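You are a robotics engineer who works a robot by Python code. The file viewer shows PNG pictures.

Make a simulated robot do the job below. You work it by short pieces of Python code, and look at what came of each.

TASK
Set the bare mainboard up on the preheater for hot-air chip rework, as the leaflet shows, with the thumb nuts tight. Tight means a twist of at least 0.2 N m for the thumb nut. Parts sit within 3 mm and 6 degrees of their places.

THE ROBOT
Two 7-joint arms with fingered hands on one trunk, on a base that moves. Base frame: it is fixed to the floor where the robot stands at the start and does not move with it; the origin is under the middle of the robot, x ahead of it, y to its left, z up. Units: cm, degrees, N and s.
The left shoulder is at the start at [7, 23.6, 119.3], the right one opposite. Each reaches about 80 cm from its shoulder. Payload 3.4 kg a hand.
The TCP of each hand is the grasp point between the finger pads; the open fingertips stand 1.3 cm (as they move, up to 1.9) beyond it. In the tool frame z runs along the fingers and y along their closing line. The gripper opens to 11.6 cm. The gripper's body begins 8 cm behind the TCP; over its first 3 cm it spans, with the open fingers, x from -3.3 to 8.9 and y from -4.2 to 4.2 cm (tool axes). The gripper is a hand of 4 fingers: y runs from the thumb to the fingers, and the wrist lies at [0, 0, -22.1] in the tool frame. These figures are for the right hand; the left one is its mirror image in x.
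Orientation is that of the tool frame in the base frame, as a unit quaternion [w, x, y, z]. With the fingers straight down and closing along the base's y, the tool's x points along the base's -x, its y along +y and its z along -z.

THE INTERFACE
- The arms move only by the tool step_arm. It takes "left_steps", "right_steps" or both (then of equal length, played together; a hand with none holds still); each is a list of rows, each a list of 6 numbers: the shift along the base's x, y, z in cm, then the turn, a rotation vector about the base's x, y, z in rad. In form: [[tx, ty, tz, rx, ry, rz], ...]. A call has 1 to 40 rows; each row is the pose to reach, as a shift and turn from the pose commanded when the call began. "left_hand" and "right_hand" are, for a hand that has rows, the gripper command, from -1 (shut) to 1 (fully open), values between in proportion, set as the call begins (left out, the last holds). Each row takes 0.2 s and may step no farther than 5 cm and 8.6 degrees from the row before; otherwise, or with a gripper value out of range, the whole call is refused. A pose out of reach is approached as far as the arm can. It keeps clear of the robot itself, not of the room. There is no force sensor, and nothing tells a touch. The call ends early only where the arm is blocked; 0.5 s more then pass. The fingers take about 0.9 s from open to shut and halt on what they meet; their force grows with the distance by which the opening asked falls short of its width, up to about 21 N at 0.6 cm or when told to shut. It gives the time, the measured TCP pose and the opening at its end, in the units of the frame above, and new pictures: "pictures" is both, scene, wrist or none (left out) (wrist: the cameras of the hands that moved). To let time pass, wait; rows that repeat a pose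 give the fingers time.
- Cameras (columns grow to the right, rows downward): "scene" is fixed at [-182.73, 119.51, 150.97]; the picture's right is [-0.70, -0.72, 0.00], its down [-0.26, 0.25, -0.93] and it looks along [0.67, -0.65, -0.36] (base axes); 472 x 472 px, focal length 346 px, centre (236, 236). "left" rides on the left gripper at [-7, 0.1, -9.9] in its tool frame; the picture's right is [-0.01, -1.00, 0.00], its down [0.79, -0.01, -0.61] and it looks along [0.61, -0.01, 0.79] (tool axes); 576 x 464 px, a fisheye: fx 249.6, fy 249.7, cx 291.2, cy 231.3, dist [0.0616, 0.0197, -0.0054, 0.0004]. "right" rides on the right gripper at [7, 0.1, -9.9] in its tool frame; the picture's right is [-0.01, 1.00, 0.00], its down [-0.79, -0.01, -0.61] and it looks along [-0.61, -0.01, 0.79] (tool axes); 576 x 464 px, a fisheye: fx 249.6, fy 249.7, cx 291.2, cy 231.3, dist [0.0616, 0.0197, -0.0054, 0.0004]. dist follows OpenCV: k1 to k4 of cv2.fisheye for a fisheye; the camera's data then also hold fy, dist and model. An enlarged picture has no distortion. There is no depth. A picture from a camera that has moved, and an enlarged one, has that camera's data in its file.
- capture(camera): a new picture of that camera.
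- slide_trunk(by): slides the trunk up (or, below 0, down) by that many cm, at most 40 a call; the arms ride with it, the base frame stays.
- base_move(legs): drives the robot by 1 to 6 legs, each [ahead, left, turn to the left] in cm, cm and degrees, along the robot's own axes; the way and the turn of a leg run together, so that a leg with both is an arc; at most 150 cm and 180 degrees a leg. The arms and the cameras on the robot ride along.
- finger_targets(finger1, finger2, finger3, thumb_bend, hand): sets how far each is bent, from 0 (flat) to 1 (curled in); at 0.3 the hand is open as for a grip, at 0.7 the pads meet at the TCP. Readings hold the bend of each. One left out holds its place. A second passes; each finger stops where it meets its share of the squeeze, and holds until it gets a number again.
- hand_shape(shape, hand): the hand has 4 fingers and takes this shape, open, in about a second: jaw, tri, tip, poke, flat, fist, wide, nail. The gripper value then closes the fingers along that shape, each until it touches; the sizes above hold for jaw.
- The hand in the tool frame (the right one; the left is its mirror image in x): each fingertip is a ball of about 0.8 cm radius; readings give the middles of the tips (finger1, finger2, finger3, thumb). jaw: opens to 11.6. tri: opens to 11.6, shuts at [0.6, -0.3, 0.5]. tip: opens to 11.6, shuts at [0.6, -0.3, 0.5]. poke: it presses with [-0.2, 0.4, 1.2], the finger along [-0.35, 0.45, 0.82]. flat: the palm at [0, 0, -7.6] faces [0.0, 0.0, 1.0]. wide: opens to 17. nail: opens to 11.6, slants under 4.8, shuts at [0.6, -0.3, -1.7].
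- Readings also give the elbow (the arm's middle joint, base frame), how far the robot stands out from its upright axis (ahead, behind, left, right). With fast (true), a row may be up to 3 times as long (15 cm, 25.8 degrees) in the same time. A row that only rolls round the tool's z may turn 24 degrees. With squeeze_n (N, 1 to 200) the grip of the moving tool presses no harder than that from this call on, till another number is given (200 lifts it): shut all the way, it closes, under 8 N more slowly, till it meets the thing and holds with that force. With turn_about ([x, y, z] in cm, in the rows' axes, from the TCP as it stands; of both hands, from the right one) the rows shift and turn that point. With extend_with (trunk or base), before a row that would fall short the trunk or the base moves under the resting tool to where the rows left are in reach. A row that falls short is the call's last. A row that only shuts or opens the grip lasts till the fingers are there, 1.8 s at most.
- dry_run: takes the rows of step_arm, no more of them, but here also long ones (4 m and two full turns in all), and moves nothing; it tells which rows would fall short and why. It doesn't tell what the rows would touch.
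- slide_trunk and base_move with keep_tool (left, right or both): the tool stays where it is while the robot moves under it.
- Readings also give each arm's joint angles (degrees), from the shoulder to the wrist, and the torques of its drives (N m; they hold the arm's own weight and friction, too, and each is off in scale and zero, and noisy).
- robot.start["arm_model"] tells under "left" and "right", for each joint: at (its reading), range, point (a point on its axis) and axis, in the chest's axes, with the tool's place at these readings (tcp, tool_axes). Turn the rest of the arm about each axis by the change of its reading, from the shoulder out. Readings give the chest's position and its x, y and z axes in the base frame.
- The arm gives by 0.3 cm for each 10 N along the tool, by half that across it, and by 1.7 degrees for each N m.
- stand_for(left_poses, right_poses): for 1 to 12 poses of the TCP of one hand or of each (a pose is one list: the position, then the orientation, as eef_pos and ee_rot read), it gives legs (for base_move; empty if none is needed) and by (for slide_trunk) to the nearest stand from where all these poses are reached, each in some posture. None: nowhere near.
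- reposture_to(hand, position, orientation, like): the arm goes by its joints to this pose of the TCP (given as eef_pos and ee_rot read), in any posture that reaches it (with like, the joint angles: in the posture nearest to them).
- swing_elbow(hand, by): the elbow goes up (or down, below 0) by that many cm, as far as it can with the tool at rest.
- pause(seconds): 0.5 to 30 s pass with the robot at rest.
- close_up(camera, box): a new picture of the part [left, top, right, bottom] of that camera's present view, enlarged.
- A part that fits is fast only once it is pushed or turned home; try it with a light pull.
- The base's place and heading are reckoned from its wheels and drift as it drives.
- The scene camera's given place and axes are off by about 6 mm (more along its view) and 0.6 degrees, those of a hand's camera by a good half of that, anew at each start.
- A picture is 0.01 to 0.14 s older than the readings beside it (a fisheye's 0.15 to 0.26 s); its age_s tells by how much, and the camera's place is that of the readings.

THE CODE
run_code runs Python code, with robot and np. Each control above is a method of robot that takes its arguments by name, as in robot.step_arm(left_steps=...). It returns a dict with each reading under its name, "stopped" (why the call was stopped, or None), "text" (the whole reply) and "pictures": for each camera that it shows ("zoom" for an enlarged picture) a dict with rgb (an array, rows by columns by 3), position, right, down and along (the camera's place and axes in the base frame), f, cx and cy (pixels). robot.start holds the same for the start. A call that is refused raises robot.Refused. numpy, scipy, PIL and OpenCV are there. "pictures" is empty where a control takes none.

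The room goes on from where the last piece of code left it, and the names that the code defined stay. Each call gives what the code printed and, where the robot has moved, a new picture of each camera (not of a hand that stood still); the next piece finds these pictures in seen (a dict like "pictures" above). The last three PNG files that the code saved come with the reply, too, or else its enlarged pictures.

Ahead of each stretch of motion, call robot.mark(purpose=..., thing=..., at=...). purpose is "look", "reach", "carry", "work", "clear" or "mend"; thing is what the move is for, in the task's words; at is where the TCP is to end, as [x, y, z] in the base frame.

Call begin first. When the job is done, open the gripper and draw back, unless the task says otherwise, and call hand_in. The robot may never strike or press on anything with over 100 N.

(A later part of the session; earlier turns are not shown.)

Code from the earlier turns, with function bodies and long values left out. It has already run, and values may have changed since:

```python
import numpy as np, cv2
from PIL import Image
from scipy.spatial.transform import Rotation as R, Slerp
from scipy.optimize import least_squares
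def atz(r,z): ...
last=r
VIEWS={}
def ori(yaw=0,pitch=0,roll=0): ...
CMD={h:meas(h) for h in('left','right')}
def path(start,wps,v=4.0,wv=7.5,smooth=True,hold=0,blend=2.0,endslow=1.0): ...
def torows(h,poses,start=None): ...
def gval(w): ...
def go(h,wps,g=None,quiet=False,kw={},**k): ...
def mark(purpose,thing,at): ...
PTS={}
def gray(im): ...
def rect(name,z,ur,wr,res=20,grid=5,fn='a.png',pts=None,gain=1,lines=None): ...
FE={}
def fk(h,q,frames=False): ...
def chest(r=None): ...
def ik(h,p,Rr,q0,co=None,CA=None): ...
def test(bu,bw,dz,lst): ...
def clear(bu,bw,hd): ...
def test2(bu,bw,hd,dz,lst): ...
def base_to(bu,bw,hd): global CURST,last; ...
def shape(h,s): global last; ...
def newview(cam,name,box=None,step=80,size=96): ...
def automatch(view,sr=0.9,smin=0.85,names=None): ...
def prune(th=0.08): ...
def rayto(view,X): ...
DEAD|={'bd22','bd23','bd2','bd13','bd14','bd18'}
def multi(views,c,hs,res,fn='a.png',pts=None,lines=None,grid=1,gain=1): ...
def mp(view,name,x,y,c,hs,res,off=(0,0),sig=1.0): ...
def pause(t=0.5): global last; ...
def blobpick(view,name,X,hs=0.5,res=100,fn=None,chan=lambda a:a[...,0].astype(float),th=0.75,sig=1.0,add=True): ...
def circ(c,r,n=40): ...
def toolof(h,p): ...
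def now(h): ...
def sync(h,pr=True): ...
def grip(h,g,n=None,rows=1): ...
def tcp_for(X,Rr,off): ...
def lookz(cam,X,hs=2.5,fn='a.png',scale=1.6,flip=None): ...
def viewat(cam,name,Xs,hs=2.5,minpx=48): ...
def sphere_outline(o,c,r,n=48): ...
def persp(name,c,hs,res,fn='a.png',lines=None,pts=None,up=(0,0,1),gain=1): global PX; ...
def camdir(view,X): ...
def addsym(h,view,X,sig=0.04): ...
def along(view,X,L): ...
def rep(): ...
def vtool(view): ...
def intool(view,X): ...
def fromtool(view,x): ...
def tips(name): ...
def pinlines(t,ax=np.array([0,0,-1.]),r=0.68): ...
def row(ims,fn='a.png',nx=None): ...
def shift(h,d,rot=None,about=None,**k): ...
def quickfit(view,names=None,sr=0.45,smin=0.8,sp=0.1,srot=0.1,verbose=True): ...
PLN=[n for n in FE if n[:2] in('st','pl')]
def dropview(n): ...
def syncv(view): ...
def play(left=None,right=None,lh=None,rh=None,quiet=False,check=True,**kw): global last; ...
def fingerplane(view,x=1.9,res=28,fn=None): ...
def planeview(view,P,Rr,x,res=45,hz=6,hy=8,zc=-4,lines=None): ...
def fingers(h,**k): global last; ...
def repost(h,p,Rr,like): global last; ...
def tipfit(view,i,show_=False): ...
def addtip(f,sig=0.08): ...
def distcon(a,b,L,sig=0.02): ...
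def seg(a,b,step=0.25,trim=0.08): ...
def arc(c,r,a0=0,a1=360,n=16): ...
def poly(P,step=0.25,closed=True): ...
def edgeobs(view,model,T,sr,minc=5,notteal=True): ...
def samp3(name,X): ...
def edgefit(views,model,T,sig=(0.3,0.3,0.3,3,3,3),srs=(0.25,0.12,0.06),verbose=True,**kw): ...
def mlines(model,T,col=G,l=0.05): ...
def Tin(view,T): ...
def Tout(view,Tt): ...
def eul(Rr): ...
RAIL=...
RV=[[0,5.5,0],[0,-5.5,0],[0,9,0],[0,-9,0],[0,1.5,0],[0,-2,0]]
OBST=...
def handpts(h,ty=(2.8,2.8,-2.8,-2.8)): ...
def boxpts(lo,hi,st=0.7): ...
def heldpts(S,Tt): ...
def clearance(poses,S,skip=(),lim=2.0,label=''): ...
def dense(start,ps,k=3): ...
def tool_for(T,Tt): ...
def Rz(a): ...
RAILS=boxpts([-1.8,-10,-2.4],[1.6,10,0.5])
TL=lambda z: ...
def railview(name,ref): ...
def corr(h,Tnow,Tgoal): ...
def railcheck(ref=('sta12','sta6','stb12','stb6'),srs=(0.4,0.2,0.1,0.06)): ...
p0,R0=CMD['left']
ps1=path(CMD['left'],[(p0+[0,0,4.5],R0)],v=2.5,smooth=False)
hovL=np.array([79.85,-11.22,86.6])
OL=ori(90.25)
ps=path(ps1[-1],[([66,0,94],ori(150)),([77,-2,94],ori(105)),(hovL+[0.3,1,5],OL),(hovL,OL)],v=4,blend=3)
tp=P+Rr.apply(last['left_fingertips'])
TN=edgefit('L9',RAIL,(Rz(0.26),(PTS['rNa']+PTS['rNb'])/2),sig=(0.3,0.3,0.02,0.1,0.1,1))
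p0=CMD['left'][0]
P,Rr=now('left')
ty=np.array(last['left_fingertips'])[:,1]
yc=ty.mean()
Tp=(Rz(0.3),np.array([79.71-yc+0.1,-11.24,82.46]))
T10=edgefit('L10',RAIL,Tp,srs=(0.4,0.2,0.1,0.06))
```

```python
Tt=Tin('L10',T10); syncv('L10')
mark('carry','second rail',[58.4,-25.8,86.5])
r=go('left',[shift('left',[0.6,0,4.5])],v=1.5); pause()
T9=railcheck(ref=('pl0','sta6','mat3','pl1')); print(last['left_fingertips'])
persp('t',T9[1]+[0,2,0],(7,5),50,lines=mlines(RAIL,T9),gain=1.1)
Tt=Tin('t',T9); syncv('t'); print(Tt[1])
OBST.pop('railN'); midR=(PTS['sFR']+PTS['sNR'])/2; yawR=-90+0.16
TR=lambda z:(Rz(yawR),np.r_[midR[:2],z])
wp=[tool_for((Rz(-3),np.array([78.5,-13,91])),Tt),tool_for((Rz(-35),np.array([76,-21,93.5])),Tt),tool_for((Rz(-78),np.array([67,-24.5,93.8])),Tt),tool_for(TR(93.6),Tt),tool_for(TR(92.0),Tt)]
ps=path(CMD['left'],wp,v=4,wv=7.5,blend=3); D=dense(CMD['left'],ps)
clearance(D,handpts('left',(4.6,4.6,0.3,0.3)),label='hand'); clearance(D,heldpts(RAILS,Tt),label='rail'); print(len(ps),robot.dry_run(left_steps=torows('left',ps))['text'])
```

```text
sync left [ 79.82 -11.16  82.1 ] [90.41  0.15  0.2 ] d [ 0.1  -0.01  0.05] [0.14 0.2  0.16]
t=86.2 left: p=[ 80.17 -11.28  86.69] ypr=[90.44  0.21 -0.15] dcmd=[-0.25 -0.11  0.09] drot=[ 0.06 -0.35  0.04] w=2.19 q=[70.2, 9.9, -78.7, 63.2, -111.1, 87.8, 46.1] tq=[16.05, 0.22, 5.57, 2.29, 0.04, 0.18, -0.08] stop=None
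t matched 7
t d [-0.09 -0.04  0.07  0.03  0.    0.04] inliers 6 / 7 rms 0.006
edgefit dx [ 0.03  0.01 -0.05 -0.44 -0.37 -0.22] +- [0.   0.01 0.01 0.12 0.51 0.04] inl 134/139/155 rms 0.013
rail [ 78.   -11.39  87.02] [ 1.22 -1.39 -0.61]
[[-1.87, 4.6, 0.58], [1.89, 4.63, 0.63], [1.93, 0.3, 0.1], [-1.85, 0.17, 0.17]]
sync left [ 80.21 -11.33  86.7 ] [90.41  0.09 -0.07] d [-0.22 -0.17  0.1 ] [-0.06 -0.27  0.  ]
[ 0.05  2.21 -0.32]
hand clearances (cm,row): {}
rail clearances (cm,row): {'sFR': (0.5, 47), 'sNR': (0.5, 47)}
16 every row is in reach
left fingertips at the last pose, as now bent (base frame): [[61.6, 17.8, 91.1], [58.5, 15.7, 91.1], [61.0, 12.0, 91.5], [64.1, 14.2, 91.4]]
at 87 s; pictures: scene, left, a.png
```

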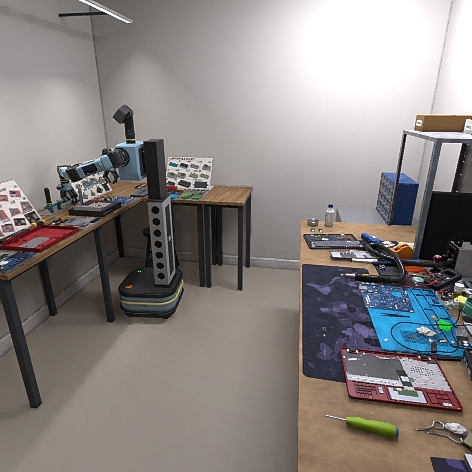

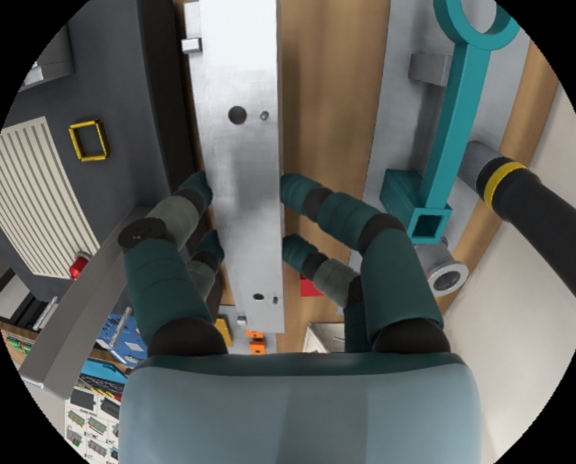

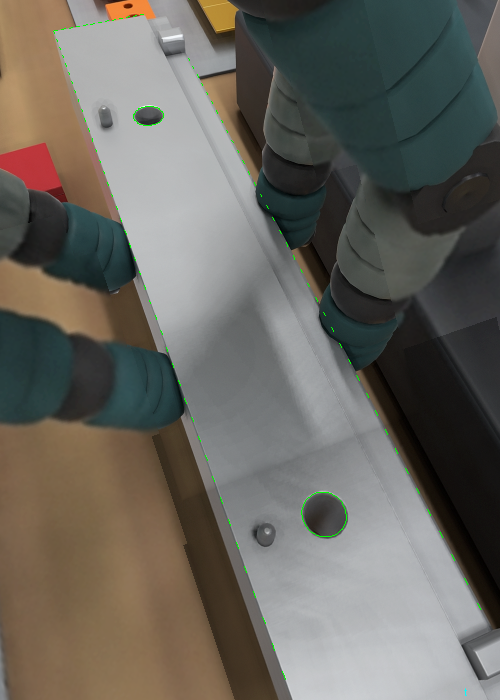

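```python
for hgt in(2.3,2.4,2.5):
    T=edgefit('L10',RAIL+seg([1.58,-9,-hgt],[1.58,9,-hgt],0.4),T10,sig=(0.3,0.3,0.3,2,2,1),srs=(0.1,0.06)); print(hgt,eul(T[0]))
RAIL2=RAIL+seg([1.58,-9,-2.4],[1.58,9,-2.4],0.4)
r=play(left=ps); pause()
railview('L11',[PTS[n] for n in('sta12','sta6','sta0','stb12','stb6','stb0','sNL','sFL')]); quickfit('L11',PLN,sr=0.48)
T11=edgefit('L11',RAIL2,Tout('L11',Tt),srs=(0.3,0.15,0.06)); print(T11[1],eul(T11[0]),last['left_fingertips'],midR)
persp('L11',T11[1]+[3,1,-1],(7,7),65,lines=mlines(RAIL2,T11),pts=[PTS['sNR'],PTS['sFR']],gain=1.1)
```

```text
edgefit dx [ 0.01 -0.01  0.01  0.14 -1.78 -0.02] +- [0.   0.01 0.01 0.13 0.17 0.04] inl 171/174/200 rms 0.015
2.3 [ 1.4  -2.55 -0.  ]
edgefit dx [ 0.   -0.01  0.01  0.15 -1.57 -0.02] +- [0.   0.01 0.02 0.13 0.16 0.03] inl 171/174/200 rms 0.014
2.4 [ 1.4  -2.34  0.01]
edgefit dx [ 0.   -0.01  0.01  0.18 -1.38 -0.03] +- [0.   0.01 0.02 0.13 0.16 0.03] inl 171/175/200 rms 0.013
2.5 [ 1.4  -2.15  0.05]
t=90.4 left: p=[ 58.64 -25.6   91.56] ypr=[-0.85  0.3   1.35] dcmd=[ 0.15  0.23 -0.07] drot=[ 0.02  0.37 -0.2 ] w=2.09 q=[73.6, 1.4, -88.0, 102.5, -106.3, 96.2, 3.2] tq=[10.48, -0.44, 6.44, 1.54, -0.04, 0.11, -0.12] stop=None
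L11 matched 8
L11 d [ 0.04  0.09  0.04  0.04 -0.   -0.05] inliers 8 / 8 rms 0.008
edgefit dx [-0.01 -0.07 -0.07 -0.32 -0.39  0.24] +- [0.01 0.   0.01 0.17 0.1  0.04] inl 164/175/200 rms 0.013
[ 58.68 -23.36  91.86] [-89.74  -0.35   0.06] [[-1.87, 4.6, 0.58], [1.89, 4.49, 0.55], [1.92, 0.17, 0.26], [-1.93, 0.31, 0.38]] [ 58.46 -23.64  89.07]
at 91 s; pictures: scene, left, a.png
```

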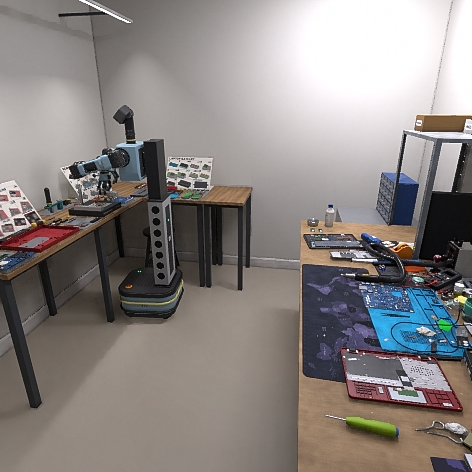

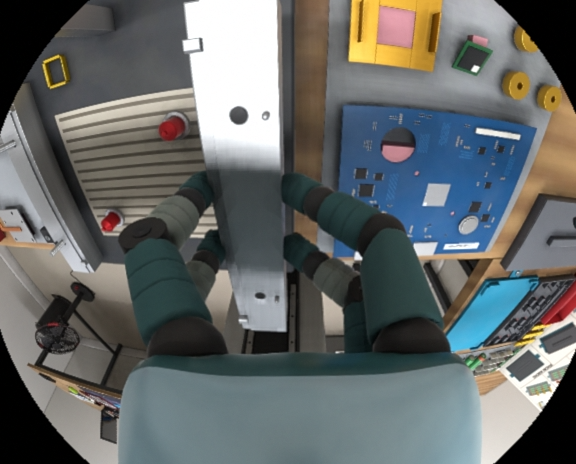

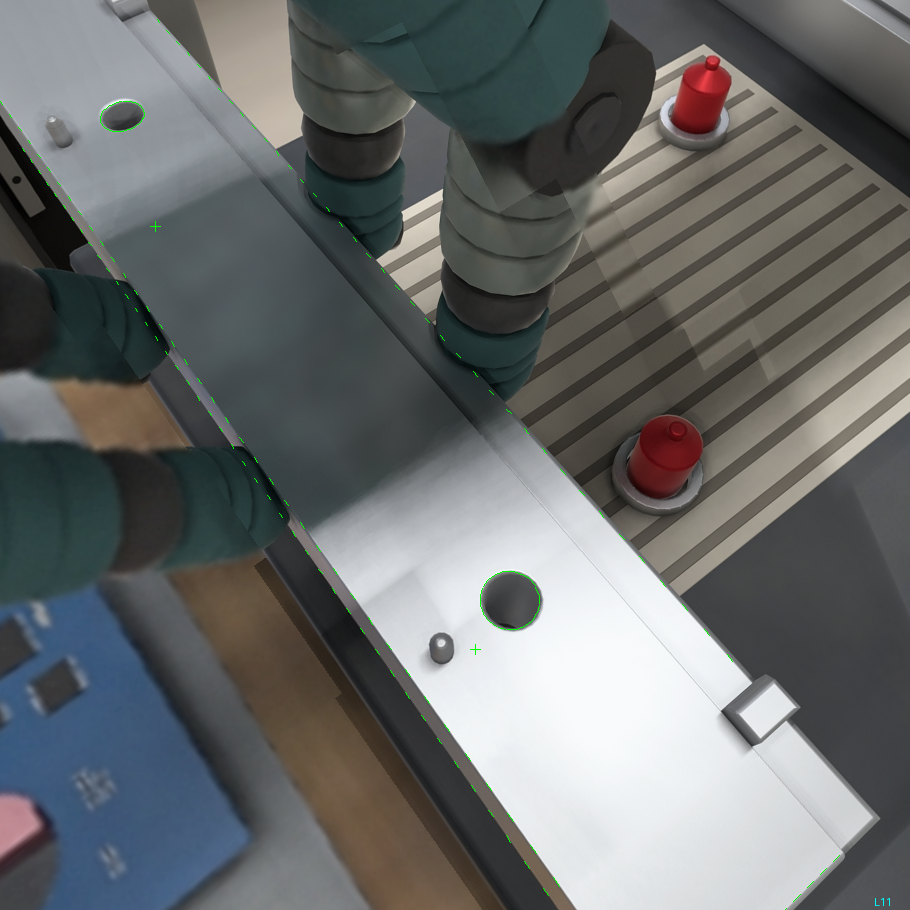

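```python
T=edgefit('L9',RAIL2,TN,sig=(0.3,0.3,0.3,2,2,1),srs=(0.15,0.06)); bias=eul(T[0])[1]; print('bias',eul(T[0]))
T11=(T11[0]*R.from_euler('y',-bias,degrees=True),T11[1]); print(eul(T11[0]))
Tt=Tin('L11',T11); syncv('L11')
g=corr('left',T11,TR(91.55)); r=play(left=[g,g]); pause()
RAIL1=RAIL; RAIL=RAIL2
T9=railcheck(srs=(0.2,0.1,0.06))
```

```text
edgefit dx [-0.01 -0.03 -0.07 -0.23 -0.49  0.03] +- [0.   0.01 0.02 0.16 0.16 0.04] inl 192/196/200 rms 0.013
bias [ 0.33 -0.49 -0.18]
[-89.74   0.14   0.06]
sync left [ 58.71 -25.48  91.57] [-0.79  0.35  1.3 ] d [ 0.22  0.36 -0.07] [-0.03  0.32 -0.14]
t=91.7 left: p=[ 58.37 -26.02  91.24] ypr=[-0.6   0.41  1.31] dcmd=[-0.12 -0.26 -0.02] drot=[ 0.16 -0.12  0.29] w=2.05 q=[73.3, 0.7, -88.5, 102.2, -106.6, 96.0, 3.7] tq=[10.48, -0.98, 6.33, 1.49, -0.09, 0.14, -0.06] stop=None
t matched 8
t d [-0.02  0.04  0.02  0.02 -0.03  0.02] inliers 8 / 8 rms 0.013
edgefit dx [-0.   -0.   -0.   -0.47 -0.03 -0.01] +- [0.01 0.   0.01 0.17 0.1  0.04] inl 165/176/200 rms 0.013
rail [ 58.39 -23.73  91.56] [-89.68  -0.28  -0.01]
at 92 s; pictures: scene, left, a.png
```

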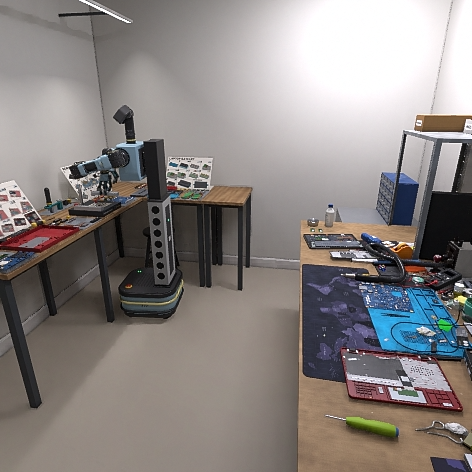

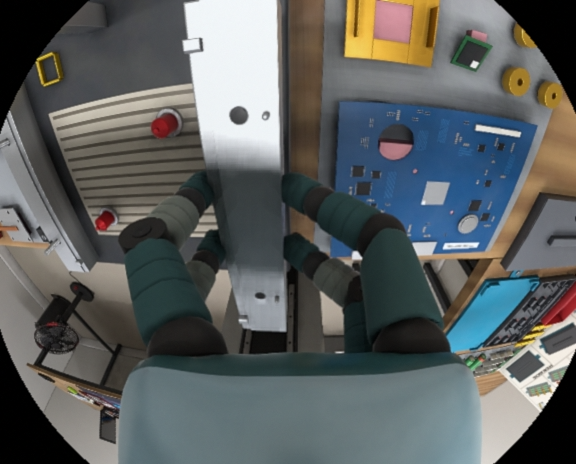

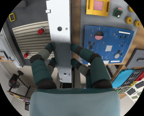

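```python
a=shift('left',[0.05,0.07,-0.05]); ps=[a]+path(a,[shift('left',[0.05,0.07,-1.3])],v=0.5)
r=play(left=ps); pause()
T9=railcheck()
```

```text
t=93.6 left: p=[ 58.37 -25.93  89.95] ypr=[-0.6   0.41  1.31] dcmd=[-0.16 -0.23 -0.01] drot=[ 0.16 -0.12  0.29] w=2.05 q=[72.4, 0.8, -89.9, 101.3, -107.8, 94.6, 3.1] tq=[10.41, -0.31, 6.32, 1.55, -0.21, 0.01, -0.12] stop=None
t matched 7
t d [ 0.01 -0.    0.01  0.    0.01 -0.  ] inliers 7 / 7 rms 0.007
edgefit dx [-0.   -0.   -0.   -0.48  0.06 -0.13] +- [0.01 0.   0.01 0.17 0.1  0.04] inl 168/176/200 rms 0.013
rail [ 58.53 -23.73  90.3 ] [-89.79  -0.3   -0.11]
at 94 s; pictures: scene, left, a.png
```

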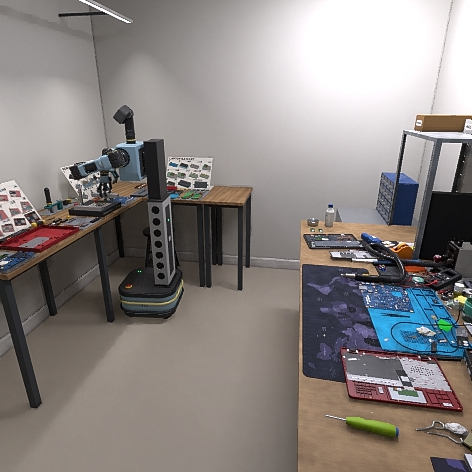

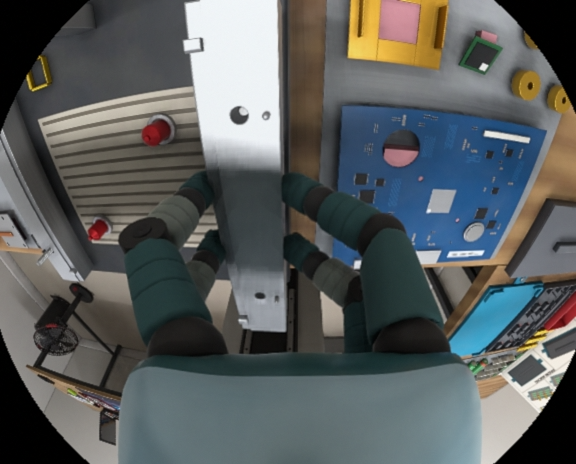

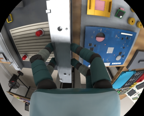

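```python
r=go('left',[shift('left',[-0.03,0.06,-3.42])],v=1.0,endslow=1.5); pause()
T9=railcheck()
persp('t',T9[1]+[3,1,0],(7,7),50,lines=mlines(RAIL,T9),pts=[PTS['sNR'],PTS['sFR']],gain=1.1)
```

```text
t=95.8 left: p=[ 58.3  -26.    86.49] ypr=[-0.6   0.16  1.27] dcmd=[-0.21 -0.36 -0.05] drot=[0.12 0.13 0.29] w=2.05 q=[69.8, 0.8, -93.6, 99.4, -111.0, 90.9, 2.3] tq=[10.48, -0.87, 6.0, 2.11, -0.11, 0.02, -0.08] stop=None
t matched 7
t d [ 0.07  0.11  0.01  0.   -0.01 -0.  ] inliers 7 / 7 rms 0.007
edgefit dx [ 0.02 -0.    0.05 -0.63 -0.08 -0.16] +- [0.01 0.   0.01 0.17 0.12 0.04] inl 165/173/200 rms 0.013
rail [ 58.42 -23.71  86.91] [-89.85  -0.38   0.05]
at 96 s; pictures: scene, left, a.png
```

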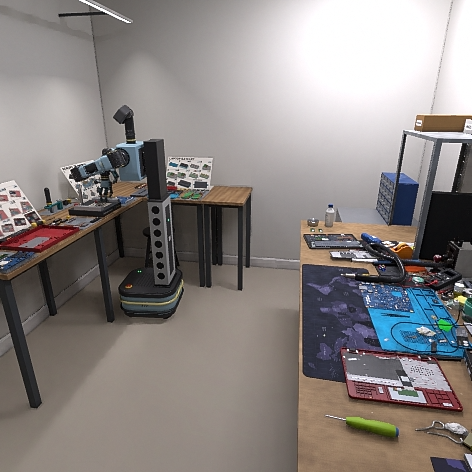

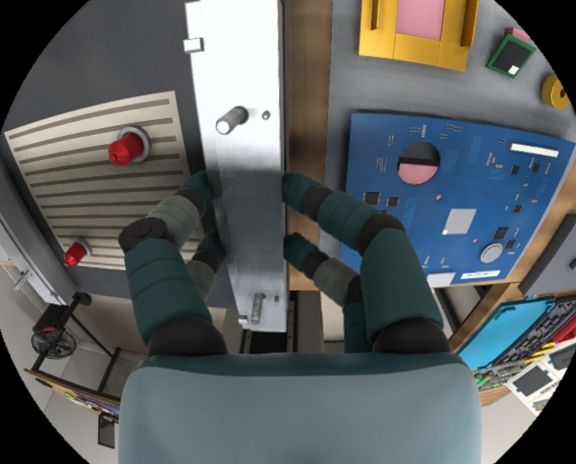

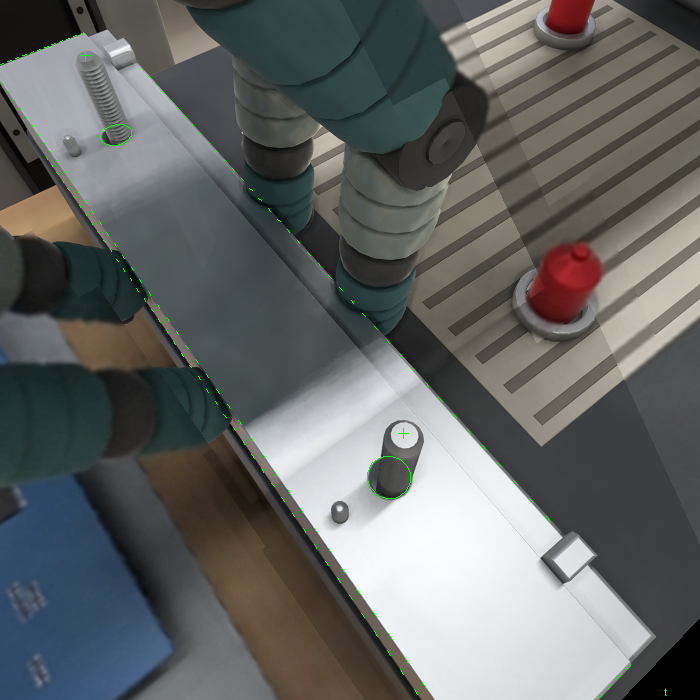

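```python
syncv('t')
mark('clear','right rail',CMD['left'][0]+[0,0,8])
fingers('left',finger1=0.39,finger2=0.39,finger3=0.67,thumb_bend=0.67)
def trunk(by,**k):
    global last
    last=robot.slide_trunk(by=by,**k); print(last['trunk travel left (down, up)'],last['stopped'])
    for h in CMD:
        if k.get('keep_tool') not in(h,'both'): CMD[h]=(CMD[h][0]+[0,0,by],CMD[h][1])
trunk(8)
mark('reach','mainboard',[55.4,-39.6,80.5])
shape('right','wide')
OBST['railR']=([48.4,-25.3,84],[68.5,-21.8,87.4])
newview('left','L12',(80,40,576,330)); VIEWS['L12']['tool']=toolof('left',VIEWS['L12']['full']); quickfit('L12',PLN+[n for n in FE if n[:2]=='bd'],sr=0.45); syncv('L12')
newview('right','R14',(120,20,460,340)); quickfit('R14',PLN+[n for n in FE if n[:2] in('bd','ma','cl')],sr=0.45); syncv('R14')
rect('L12',86.85,(46,72),(-28,2),36,grid=1)
fingerplane('R14',res=40).save('b.png')
```

```text
sync left [ 58.42 -25.83  86.56] [-0.75  0.27  1.4 ] d [-0.08 -0.2   0.03] [0.25 0.02 0.15]
left [[-1.95, 5.37, 0.44], [1.91, 5.34, 0.48], [1.91, -1.21, 0.49], [-1.89, -1.2, 0.55]] [0.39, 0.39, 0.67, 0.68] 5.01 None
[-78.4, 15.6] None
right wide [[1.85, 9.11, -1.04], [-1.88, 9.08, -1.02], [-1.93, -9.05, -0.99], [1.9, -8.97, -0.96]] [0.01, 0.02, 0.03, 0.13] 16.39
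L12 matched 33
L12 d [-0.08  0.05 -0.    0.07 -0.    0.07] inliers 32 / 33 rms 0.008
sync left [ 58.43 -25.82  94.54] [-0.73  0.28  1.44] d [ 0.01  0.01 -0.03] [ 0.03 -0.02  0.02]
R14 matched 27
R14 d [ 0.01 -0.07  0.02 -0.17 -0.06  0.03] inliers 27 / 27 rms 0.010
sync right [ 63.91 -43.92 102.73] [89.87  0.23  0.1 ] d [-0.09  0.08 -0.27] [ 0.23  0.1  -0.13]
at 100 s; pictures: scene, right, left, a.png, b.png
```

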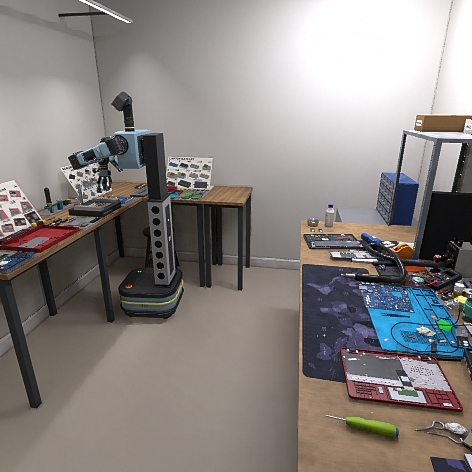

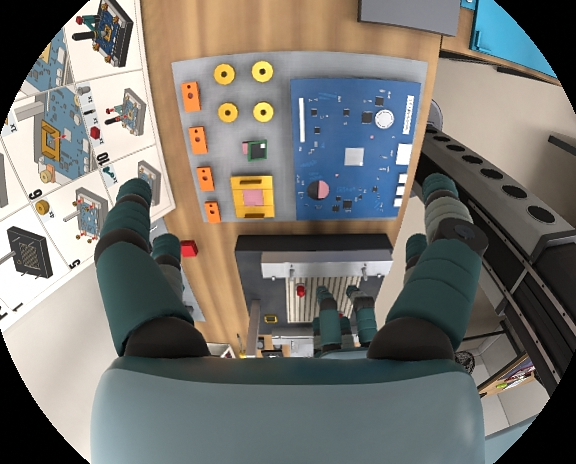

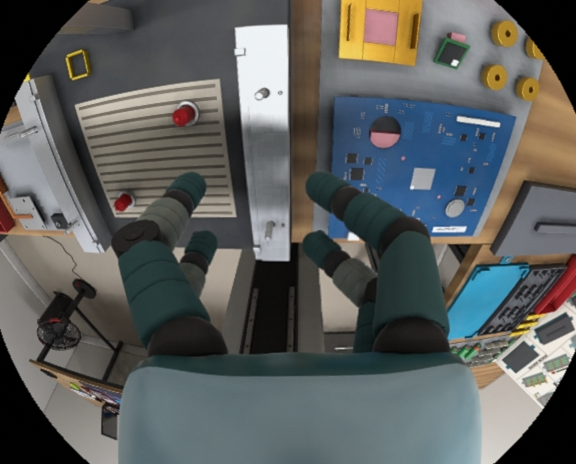

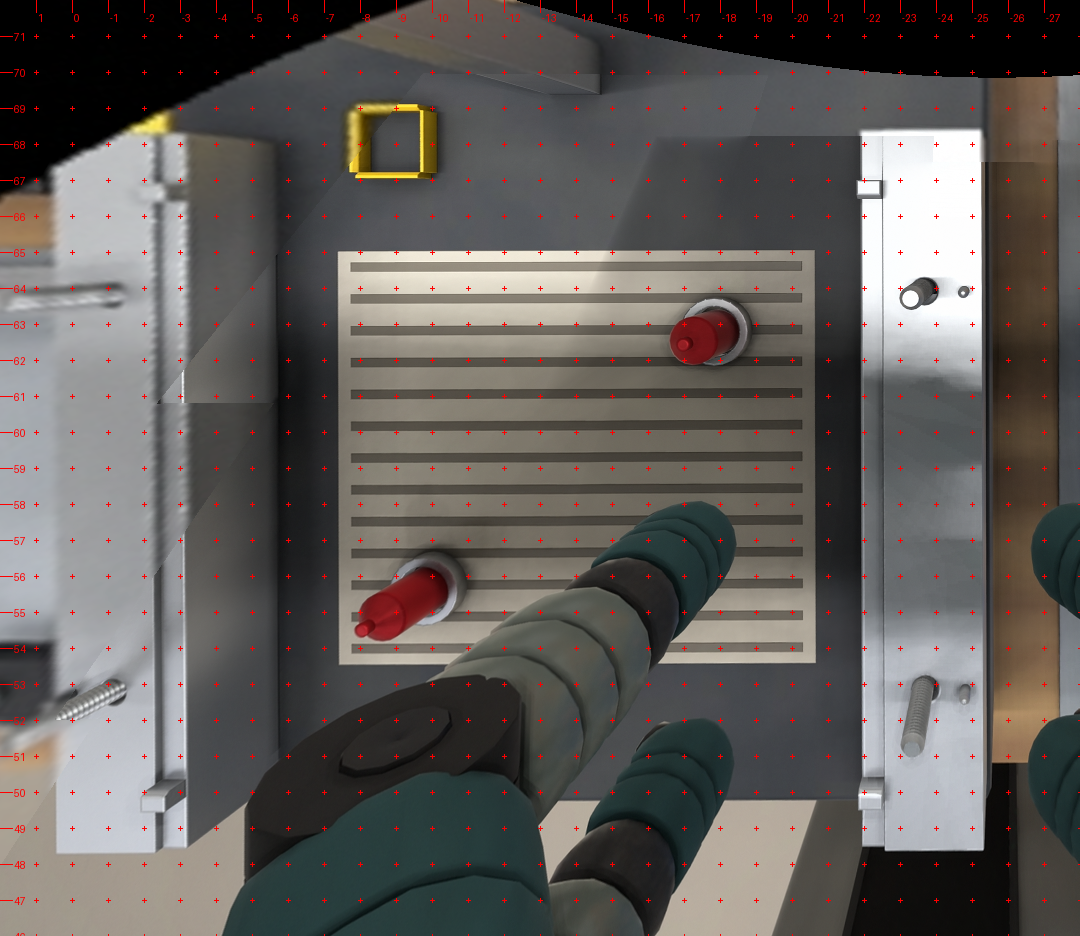

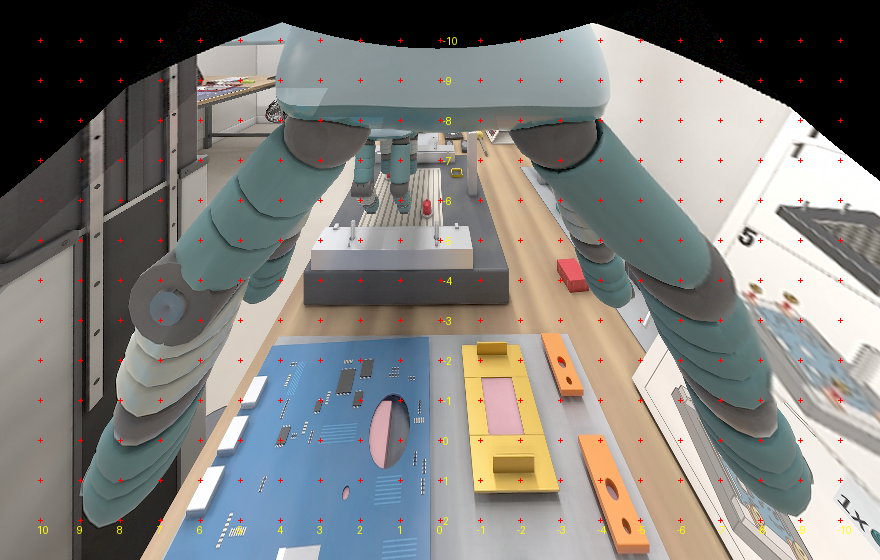

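```python
pause(); print(last['right_fingertips'],last['right_bend'],last['right_gripper_width'])
P,Rr=now('right'); tp=P+Rr.apply(last['right_fingertips'])
viewat('scene','S2',[P+[0,0,4]],hs=12,minpx=20)
viewat('right','t',list(tp)+[P+Rr.apply([1.9,s*6,-4.5]) for s in(1,-1)],hs=3.5)
planeview('S2',P,Rr,-1.9,res=42,hy=13,hz=7).save('a.png')
fingerplane('t',res=45).save('b.png')
rect('R14',81.79,(45,66),(-51.5,-28),48,grid=1,fn='c.png')
```

```text
[[1.88, 9.4, -1.32], [-1.83, 9.51, -1.33], [-1.84, -9.23, -1.22], [1.9, -9.5, -1.39]] [0.0, 0.0, 0.0, 0.0] 16.92
at 100 s; pictures: scene, right, a.png, b.png, c.png
```

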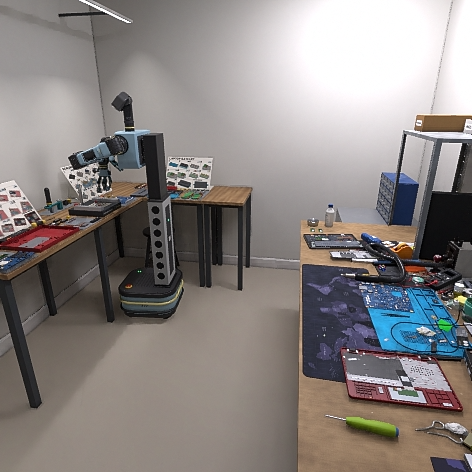

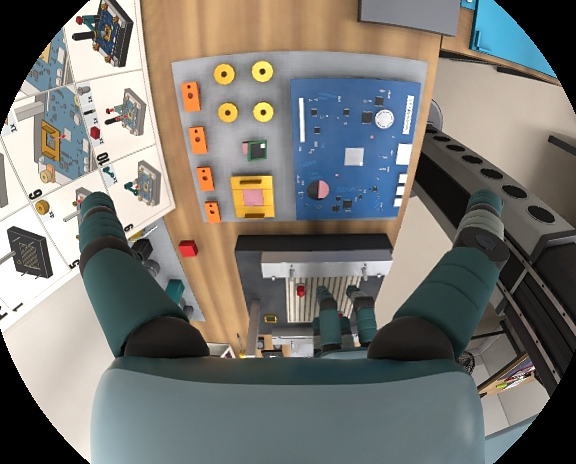

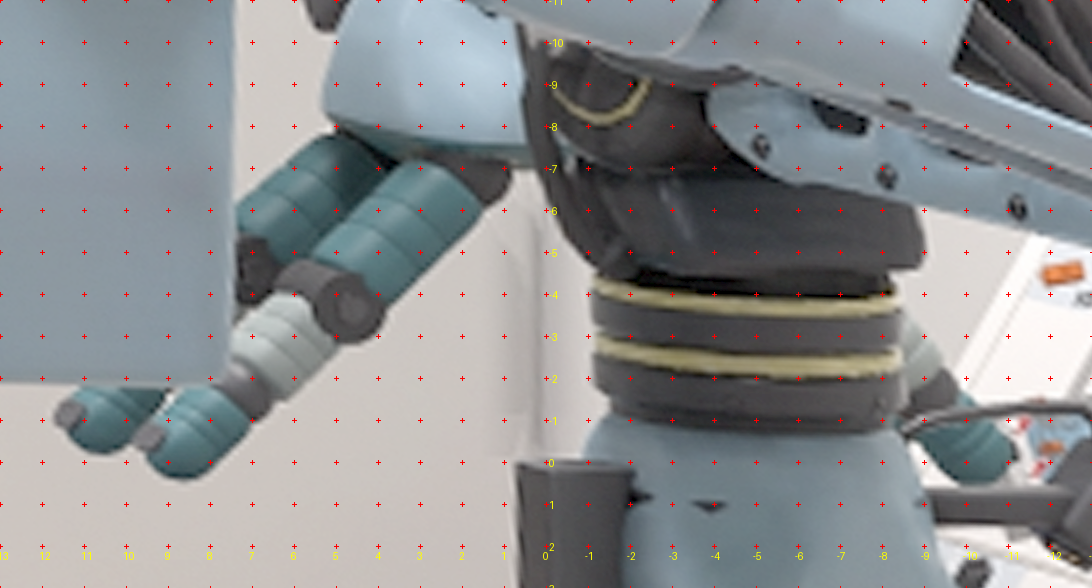

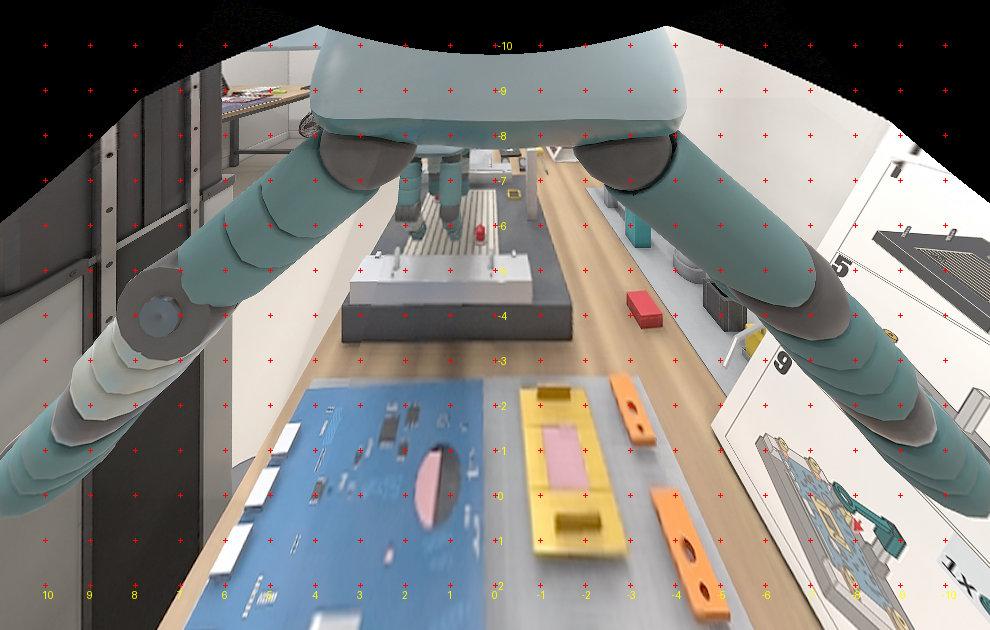

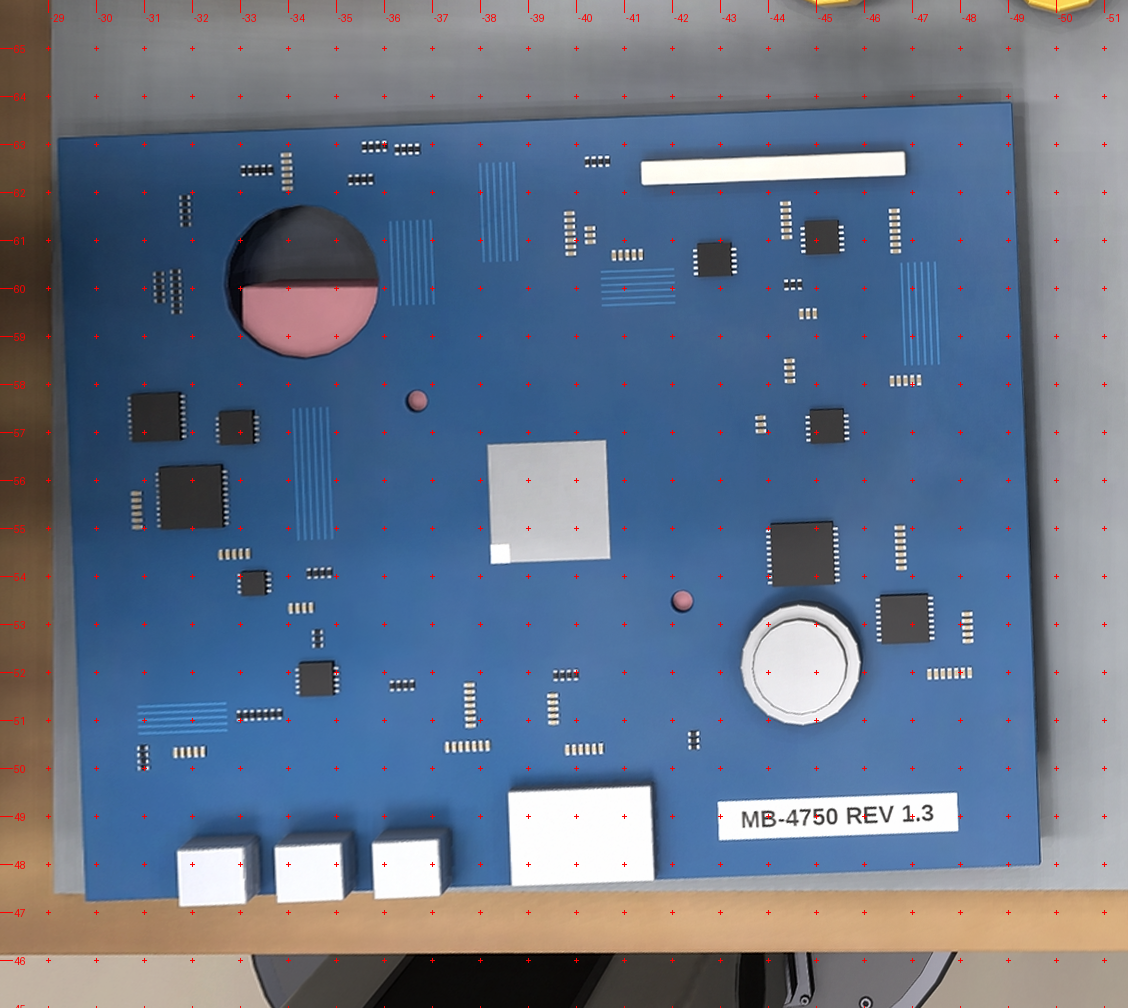

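```python
BOARD=poly([[8,10,0],[8,-10,0],[-8,-10,0]],0.5,False)+seg([-8,-10,0],[-8,-2.5,0],0.5)+seg([8,10,0],[-8,10,0],0.5)+seg([-8,10,0],[-8,8.2,0],0.4)
TB=edgefit('R14',BOARD,(Rz(2.1),np.array([55.57,-39.4,81.79])),sig=(0.3,0.3,0.01,0.05,0.05,1),notteal=False); print(TB[1],eul(TB[0]))
inb=lambda X:TB[0].inv().apply(np.asarray(X,float)-TB[1])
def fitcircle(view,c,r,sr=0.15,a0=0,a1=360,**kw):
    x=np.r_[c[:2],r]
    for s_ in(sr,sr/2):
        ok,o,N,Y=edgeobs(view,arc([0,0,0],x[2],a0,a1,n=48),(Rz(0),np.r_[x[:2],c[2]]),s_,**kw); Z=np.array([atz((o,y-o),c[2]) for y in Y[ok]])
        f=least_squares(lambda x:np.linalg.norm(Z[:,:2]-x[:2],axis=1)-x[2],x,loss='cauchy',f_scale=0.015); x=f.x
    return np.r_[x[:2],c[2]],x[2],f'{(np.abs(f.fun)<0.03).sum()}/{len(Z)}'
for n,c,r_ in(('hole',[60.13,-34.28,81.79],1.6),('peg1',[57.66,-36.68,81.79],0.23),('peg2',[53.48,-42.2,81.79],0.23)):
    c,r_,q=fitcircle('R14',np.array(c),r_,notteal=False); print(n,c,inb(c),r_,q)
for P_ in([63.15,-29.2],[63.88,-49.05],[48.0,-49.65],[47.25,-29.78],[56.78,-38.15],[54.38,-40.7]): print(inb(P_+[81.79]),end=' ')
bdn=[n for n in FE if n[:2] in('bd','be') and n in PTS and n not in DEAD]
BF={n:inb(PTS[n]) for n in bdn if abs(PTS[n][2]-81.79)<0.06}; print(len(BF))
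O5=ori(92.1,0,0)
print(O5.apply([0,1,0]),ori(92.1,0,5).apply([0,6.6,0.5]))
```

```text
edgefit dx [-0.09  0.02 -0.01 -0.01 -0.01  0.05] +- [0.01 0.01 0.01 0.05 0.05 0.05] inl 70/124/124 rms 0.009
[ 55.48 -39.38  81.78] [ 2.15 -0.01 -0.01]
hole [ 60.14 -34.31  81.79] [4.85 4.89 0.01] 1.566000175907199 43/48
peg1 [ 57.65 -36.7   81.79] [2.28 2.59 0.01] 0.1946353399982864 48/48
peg2 [ 53.46 -42.2   81.79] [-2.12 -2.75  0.01] 0.22090532553281866 44/48
[8.05 9.88 0.01] [ 8.03 -9.98  0.  ] [-7.86 -9.98  0.  ] [-7.86  9.9   0.01] [1.35 1.18 0.01] [-1.15 -1.28  0.01] 23
[-1.   -0.04  0.  ] [-6.61 -0.24  0.08]
at 100 s; pictures: none, as the robot has not moved
```

```python
TB=(TB[0],TB[1]+TB[0].apply([0.09,-0.05,0.01])); BF={n:TB[0].inv().apply(PTS[n]-TB[1]) for n in BF}; TB0=TB
BOARD=poly([[7.95,9.93,0],[7.95,-9.93,0],[-7.95,-9.93,0]],0.5,False)+seg([-7.95,-9.93,0],[-7.95,-2.5,0],0.5)+seg([7.95,9.93,0],[-7.95,9.93,0],0.5)+seg([-7.95,9.93,0],[-7.95,8.2,0],0.4)+arc([4.76,4.94,0],1.57,n=24)+poly([[1.25,1.25,0.01],[1.25,-1.25,0.01],[-1.25,-1.25,0.01],[-1.25,1.25,0.01]],0.3)
edgefit('R14',BOARD,TB,sig=(0.3,0.3,0.01,0.05,0.05,1),notteal=False)
mark('reach','mainboard',[53.2,-36.5,82.6])
fingers('right',finger1=0.3,finger2=0.3,finger3=0.3,thumb_bend=0.02)
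NT=np.array([0,6.6,0.5]); Ob=ori(92.15,0,-5)
near0=TB[1]+TB[0].apply([-9.1,2.92,-0.3]); pg=tcp_for(near0,Ob,NT); print(pg,pg+Ob.apply([-1.9,-6.6,0.5]),pg+Ob.apply([1.9,-9.4,-1.3]))
pl=path(CMD['left'],[([58,-15,98],ori(25)),([58,12,99],ori(90,-15))],v=4.5,blend=4)
pr=path(CMD['right'],[(pg+[2,-1,10],Ob),(pg+[0,0,2.2],Ob)],v=2.5,blend=4)
print(len(pl),len(pr),ori(90,-15).apply([0,0,1]))
clearance(dense(CMD['left'],pl),handpts('left',(5.4,5.4,-1.2,-1.2)))
r=play(left=pl,right=pr); pause()
P,Rr=now('right'); tp=P+Rr.apply(last['right_fingertips'])
viewat('right','R15',list(tp[:3])+[TB[1]+TB[0].apply(x) for x in([5,5,0],[5,-5,0],[0,-5,0],[-5,-2,0],[0,6,0],[-5,6,0],[0,0,0])]); quickfit('R15',bdn,sr=0.45)
print([TB[0].inv().apply(t-TB[1]) for t in tips('R15')],[(lambda f:f and (f['off'],round(f['rms'],3)))(tipfit('R15',i)) for i in range(3)])
```

```text
edgefit dx [-0.03 -0.01  0.    0.06 -0.01 -0.04] +- [0.01 0.01 0.01 0.04 0.05 0.04] inl 173/179/179 rms 0.015
right [[1.91, 6.68, 0.56], [-1.9, 6.55, 0.4], [-1.96, -6.73, 0.4], [1.84, -8.97, -0.98]] [0.29, 0.29, 0.29, 0.04] 14.35 None
[ 52.89 -36.6   82.57] [ 59.43 -34.46  82.64] [ 62.21 -38.16  84.68]
15 12 [-0.   -0.26 -0.97]
 clearances (cm,row): {}
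right hand would fall short: row 5, 6, 7, 8, 9 (row 5: joint 4 at its end (1 is at the shoulder); short by 1.2 cm and 1.0 degrees; another posture of the arm reaches the last pose; with extend_with the robot looks for a place from which the rows are in reach)
left fingertips at the last pose, as now bent (base frame): [[35.0, 41.6, 97.9], [37.2, 38.6, 98.9], [42.5, 42.3, 98.9], [40.3, 45.3, 98.0]]
right fingertips at the last pose, as now bent (base frame): [[60.2, -4.8, 83.8], [57.8, -1.8, 83.9], [68.4, 6.3, 85.1], [72.4, 4.7, 86.7]]
Traceback (most recent call last):
  File "code73", line 13, in <module>
    r=play(left=pl,right=pr); pause()
  File "code42", line 15, in play
    if 'every row is in reach' not in t: print(t); raise RuntimeError('not in reach; nothing moved')
                                                   ^^^^^^^^^^^^^^^^^^^^^^^^^^^^^^^^^^^^^^^^^^^^^^^^^
RuntimeError: not in reach; nothing moved
at 103 s; pictures: scene, right
```

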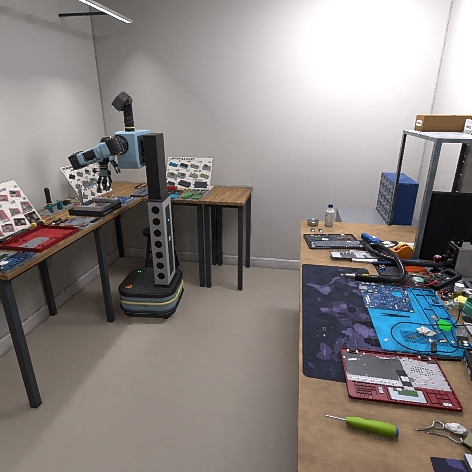

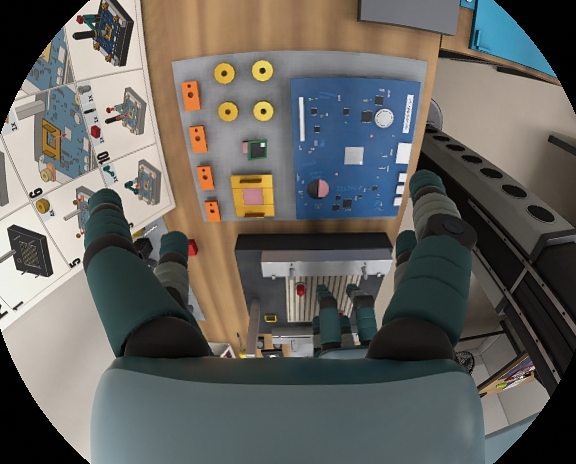

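```python
pr=path(CMD['right'],[(pg+[4,-1,7],Ob),(pg+[0,0,2.2],Ob)],v=2.5,blend=3)
r=play(left=pl,right=pr); pause()
P,Rr=now('right'); tp=P+Rr.apply(last['right_fingertips'])
viewat('right','R15',list(tp[:3])+[TB[1]+TB[0].apply(x) for x in([5,5,0],[5,-5,0],[0,-5,0],[-5,-2,0],[0,6,0],[-5,6,0],[0,0,0])]); quickfit('R15',bdn,sr=0.45)
print([TB[0].inv().apply(t-TB[1]) for t in tips('R15')],[(lambda f:f and (f['off'],round(f['rms'],3)))(tipfit('R15',i)) for i in range(3)])
Image.fromarray(VIEWS['R15']['full']['rgb']).resize((144,116)).save('a.png')
```

```text
t=106.9 left: p=[57.88 11.91 99.05] ypr=[ 89.83 -14.84  -0.32] dcmd=[-0.12 -0.09  0.05] drot=[ 0.16 -0.31 -0.09] w=5.06 q=[58.5, 89.4, -73.1, 127.9, -86.6, 70.6, 29.6] tq=[5.9, 4.83, 5.09, 1.09, 0.07, -0.01, -0.07] stop=None
t=106.9 right: p=[ 52.78 -36.72  84.91] ypr=[92.19 -0.03 -4.87] dcmd=[-0.12 -0.12  0.14] drot=[-0.04  0.13  0.04] w=14.34 q=[43.8, 64.5, -97.6, 138.0, -146.6, 74.5, 87.8] tq=[5.45, 3.89, 3.42, 3.76, 0.0, -0.17, -0.13] stop=None
R15 matched 12
R15 d [-0.06 -0.03  0.03 -0.07 -0.04  0.03] inliers 12 / 12 rms 0.018
[array([-9.17,  1.07,  1.98]), array([-9.09,  4.92,  2.09]), array([4.19, 4.91, 3.3 ]), array([6.29, 1.1 , 4.87])] [(array([-0.02,  0.05, -0.04]), np.float64(0.013)), (array([ 0.1 , -0.  ,  0.09]), np.float64(0.017)), None]
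at 107 s; pictures: scene, right, left, a.png
```

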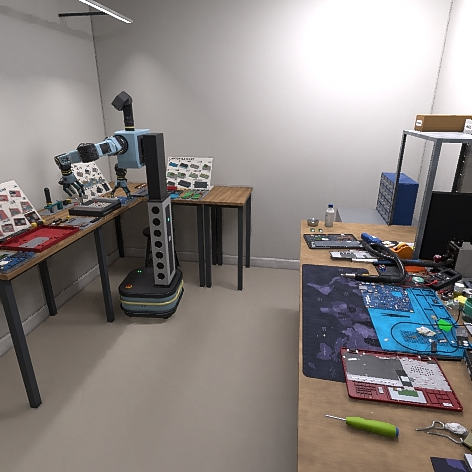

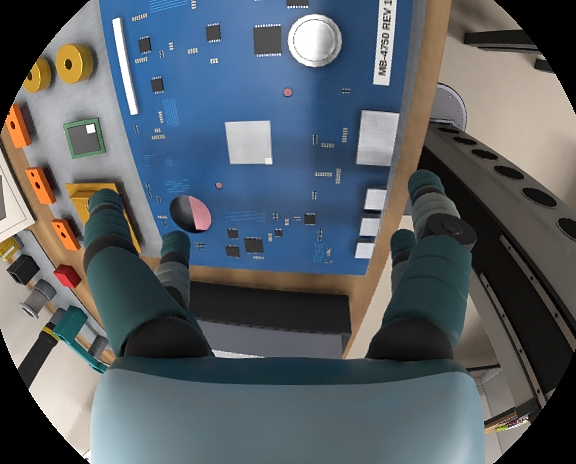

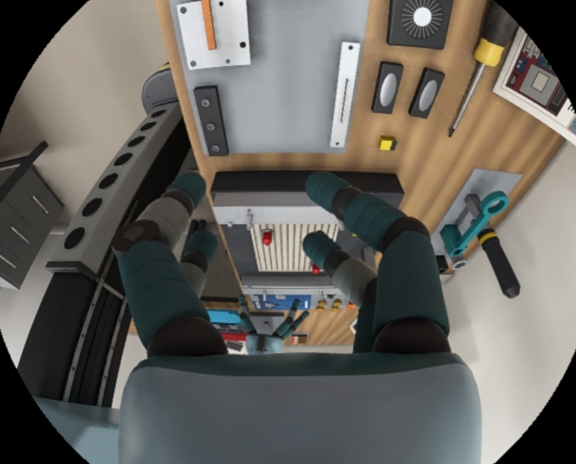

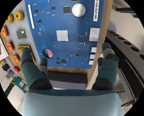

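```python
syncv('R15'); sync('left'); p0,R0=CMD['right']; ex=TB[0].apply([1,0,0])
mark('work','mainboard',p0+[0,0,-2.35]+ex*2.28)
ps=path(CMD['right'],[(p0+[0,0,-2.35],R0)],v=1.0)+path((p0+[0,0,-2.35],R0),[(p0+[0,0,-2.35]+ex*2.28,R0)],v=0.5)
r=play(right=ps,left=[CMD['left']],lh=1); pause()
STAT=['mat0','mat1','mat2','cl0','cl1','cl2','cl3']
def boardview(name,T,ref=()):
    viewat('right',name,[T[1]+T[0].apply(x) for x in([5,5,0],[6,-3,0],[0,-4,0],[-7,-3,0],[0,9,0],[-7,8,0],[7,9,0],[0,0,0])]+list(ref))
Tp=(TB[0]*Rz(-1),TB[1]+ex*1.9)
boardview('R16',Tp,[PTS['cl2'],PTS['cl0'],PTS['mat2']]); quickfit('R16',STAT,sr=0.4,sp=0.07,srot=0.07)
TB1=edgefit('R16',BOARD,Tp,sig=(0.5,0.5,0.03,0.1,0.1,2),srs=(0.5,0.25,0.1,0.06),notteal=False); print(TB1[1],eul(TB1[0]))
print([TB1[0].inv().apply(t-TB1[1]) for t in tips('R16')])
rect('R16',81.79,(46,69),(-51.5,-28),40,grid=1,lines=mlines(BOARD,TB1),pts=[[t[0],t[1],81.79] for t in tips('R16')])
```

```text
sync right [ 52.9  -36.56  84.91] [92.    0.   -4.96] d [0.01 0.05 0.15] [-0.    0.04 -0.15]
sync left [57.81 11.85 98.94] [ 89.74 -14.78  -0.39] d [-0.19 -0.15 -0.06] [ 0.22 -0.38 -0.16] vs reading [-0.07 -0.05 -0.11]
t=110.4 left: p=[57.88 11.95 99.  ] ypr=[ 89.81 -14.64  -0.47] dcmd=[0.07 0.1  0.06] drot=[ 0.14 -0.08  0.08] w=11.47 q=[58.4, 89.4, -73.2, 127.8, -86.7, 70.5, 29.5] tq=[5.47, 4.93, 4.92, 0.77, 0.11, -0.1, -0.09] stop=None
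t=110.4 right: p=[ 54.91 -36.55  82.48] ypr=[92.08 -0.03 -4.87] dcmd=[-0.27 -0.07 -0.08] drot=[-0.03  0.09  0.09] w=14.28 q=[43.4, 61.5, -96.6, 130.8, -145.3, 71.2, 85.1] tq=[6.34, 3.54, 3.6, 3.43, -0.2, -0.1, -0.13] stop=None
R16 matched 2
R16 d [ 0.01  0.   -0.   -0.   -0.   -0.  ] inliers 2 / 2 rms 0.011
edgefit dx [-0.11 -0.59 -0.    0.04 -0.01 -3.7 ] +- [0.01 0.01 0.01 0.05 0.06 0.06] inl 124/129/179 rms 0.011
[ 57.36 -39.95  81.79] [-2.55 -0.02  0.03]
[array([-8.78,  0.98, -0.32]), array([-9.13,  4.77, -0.27]), array([4.1 , 5.84, 0.93]), array([6.51, 2.21, 2.49])]
at 111 s; pictures: scene, right, left, a.png
```

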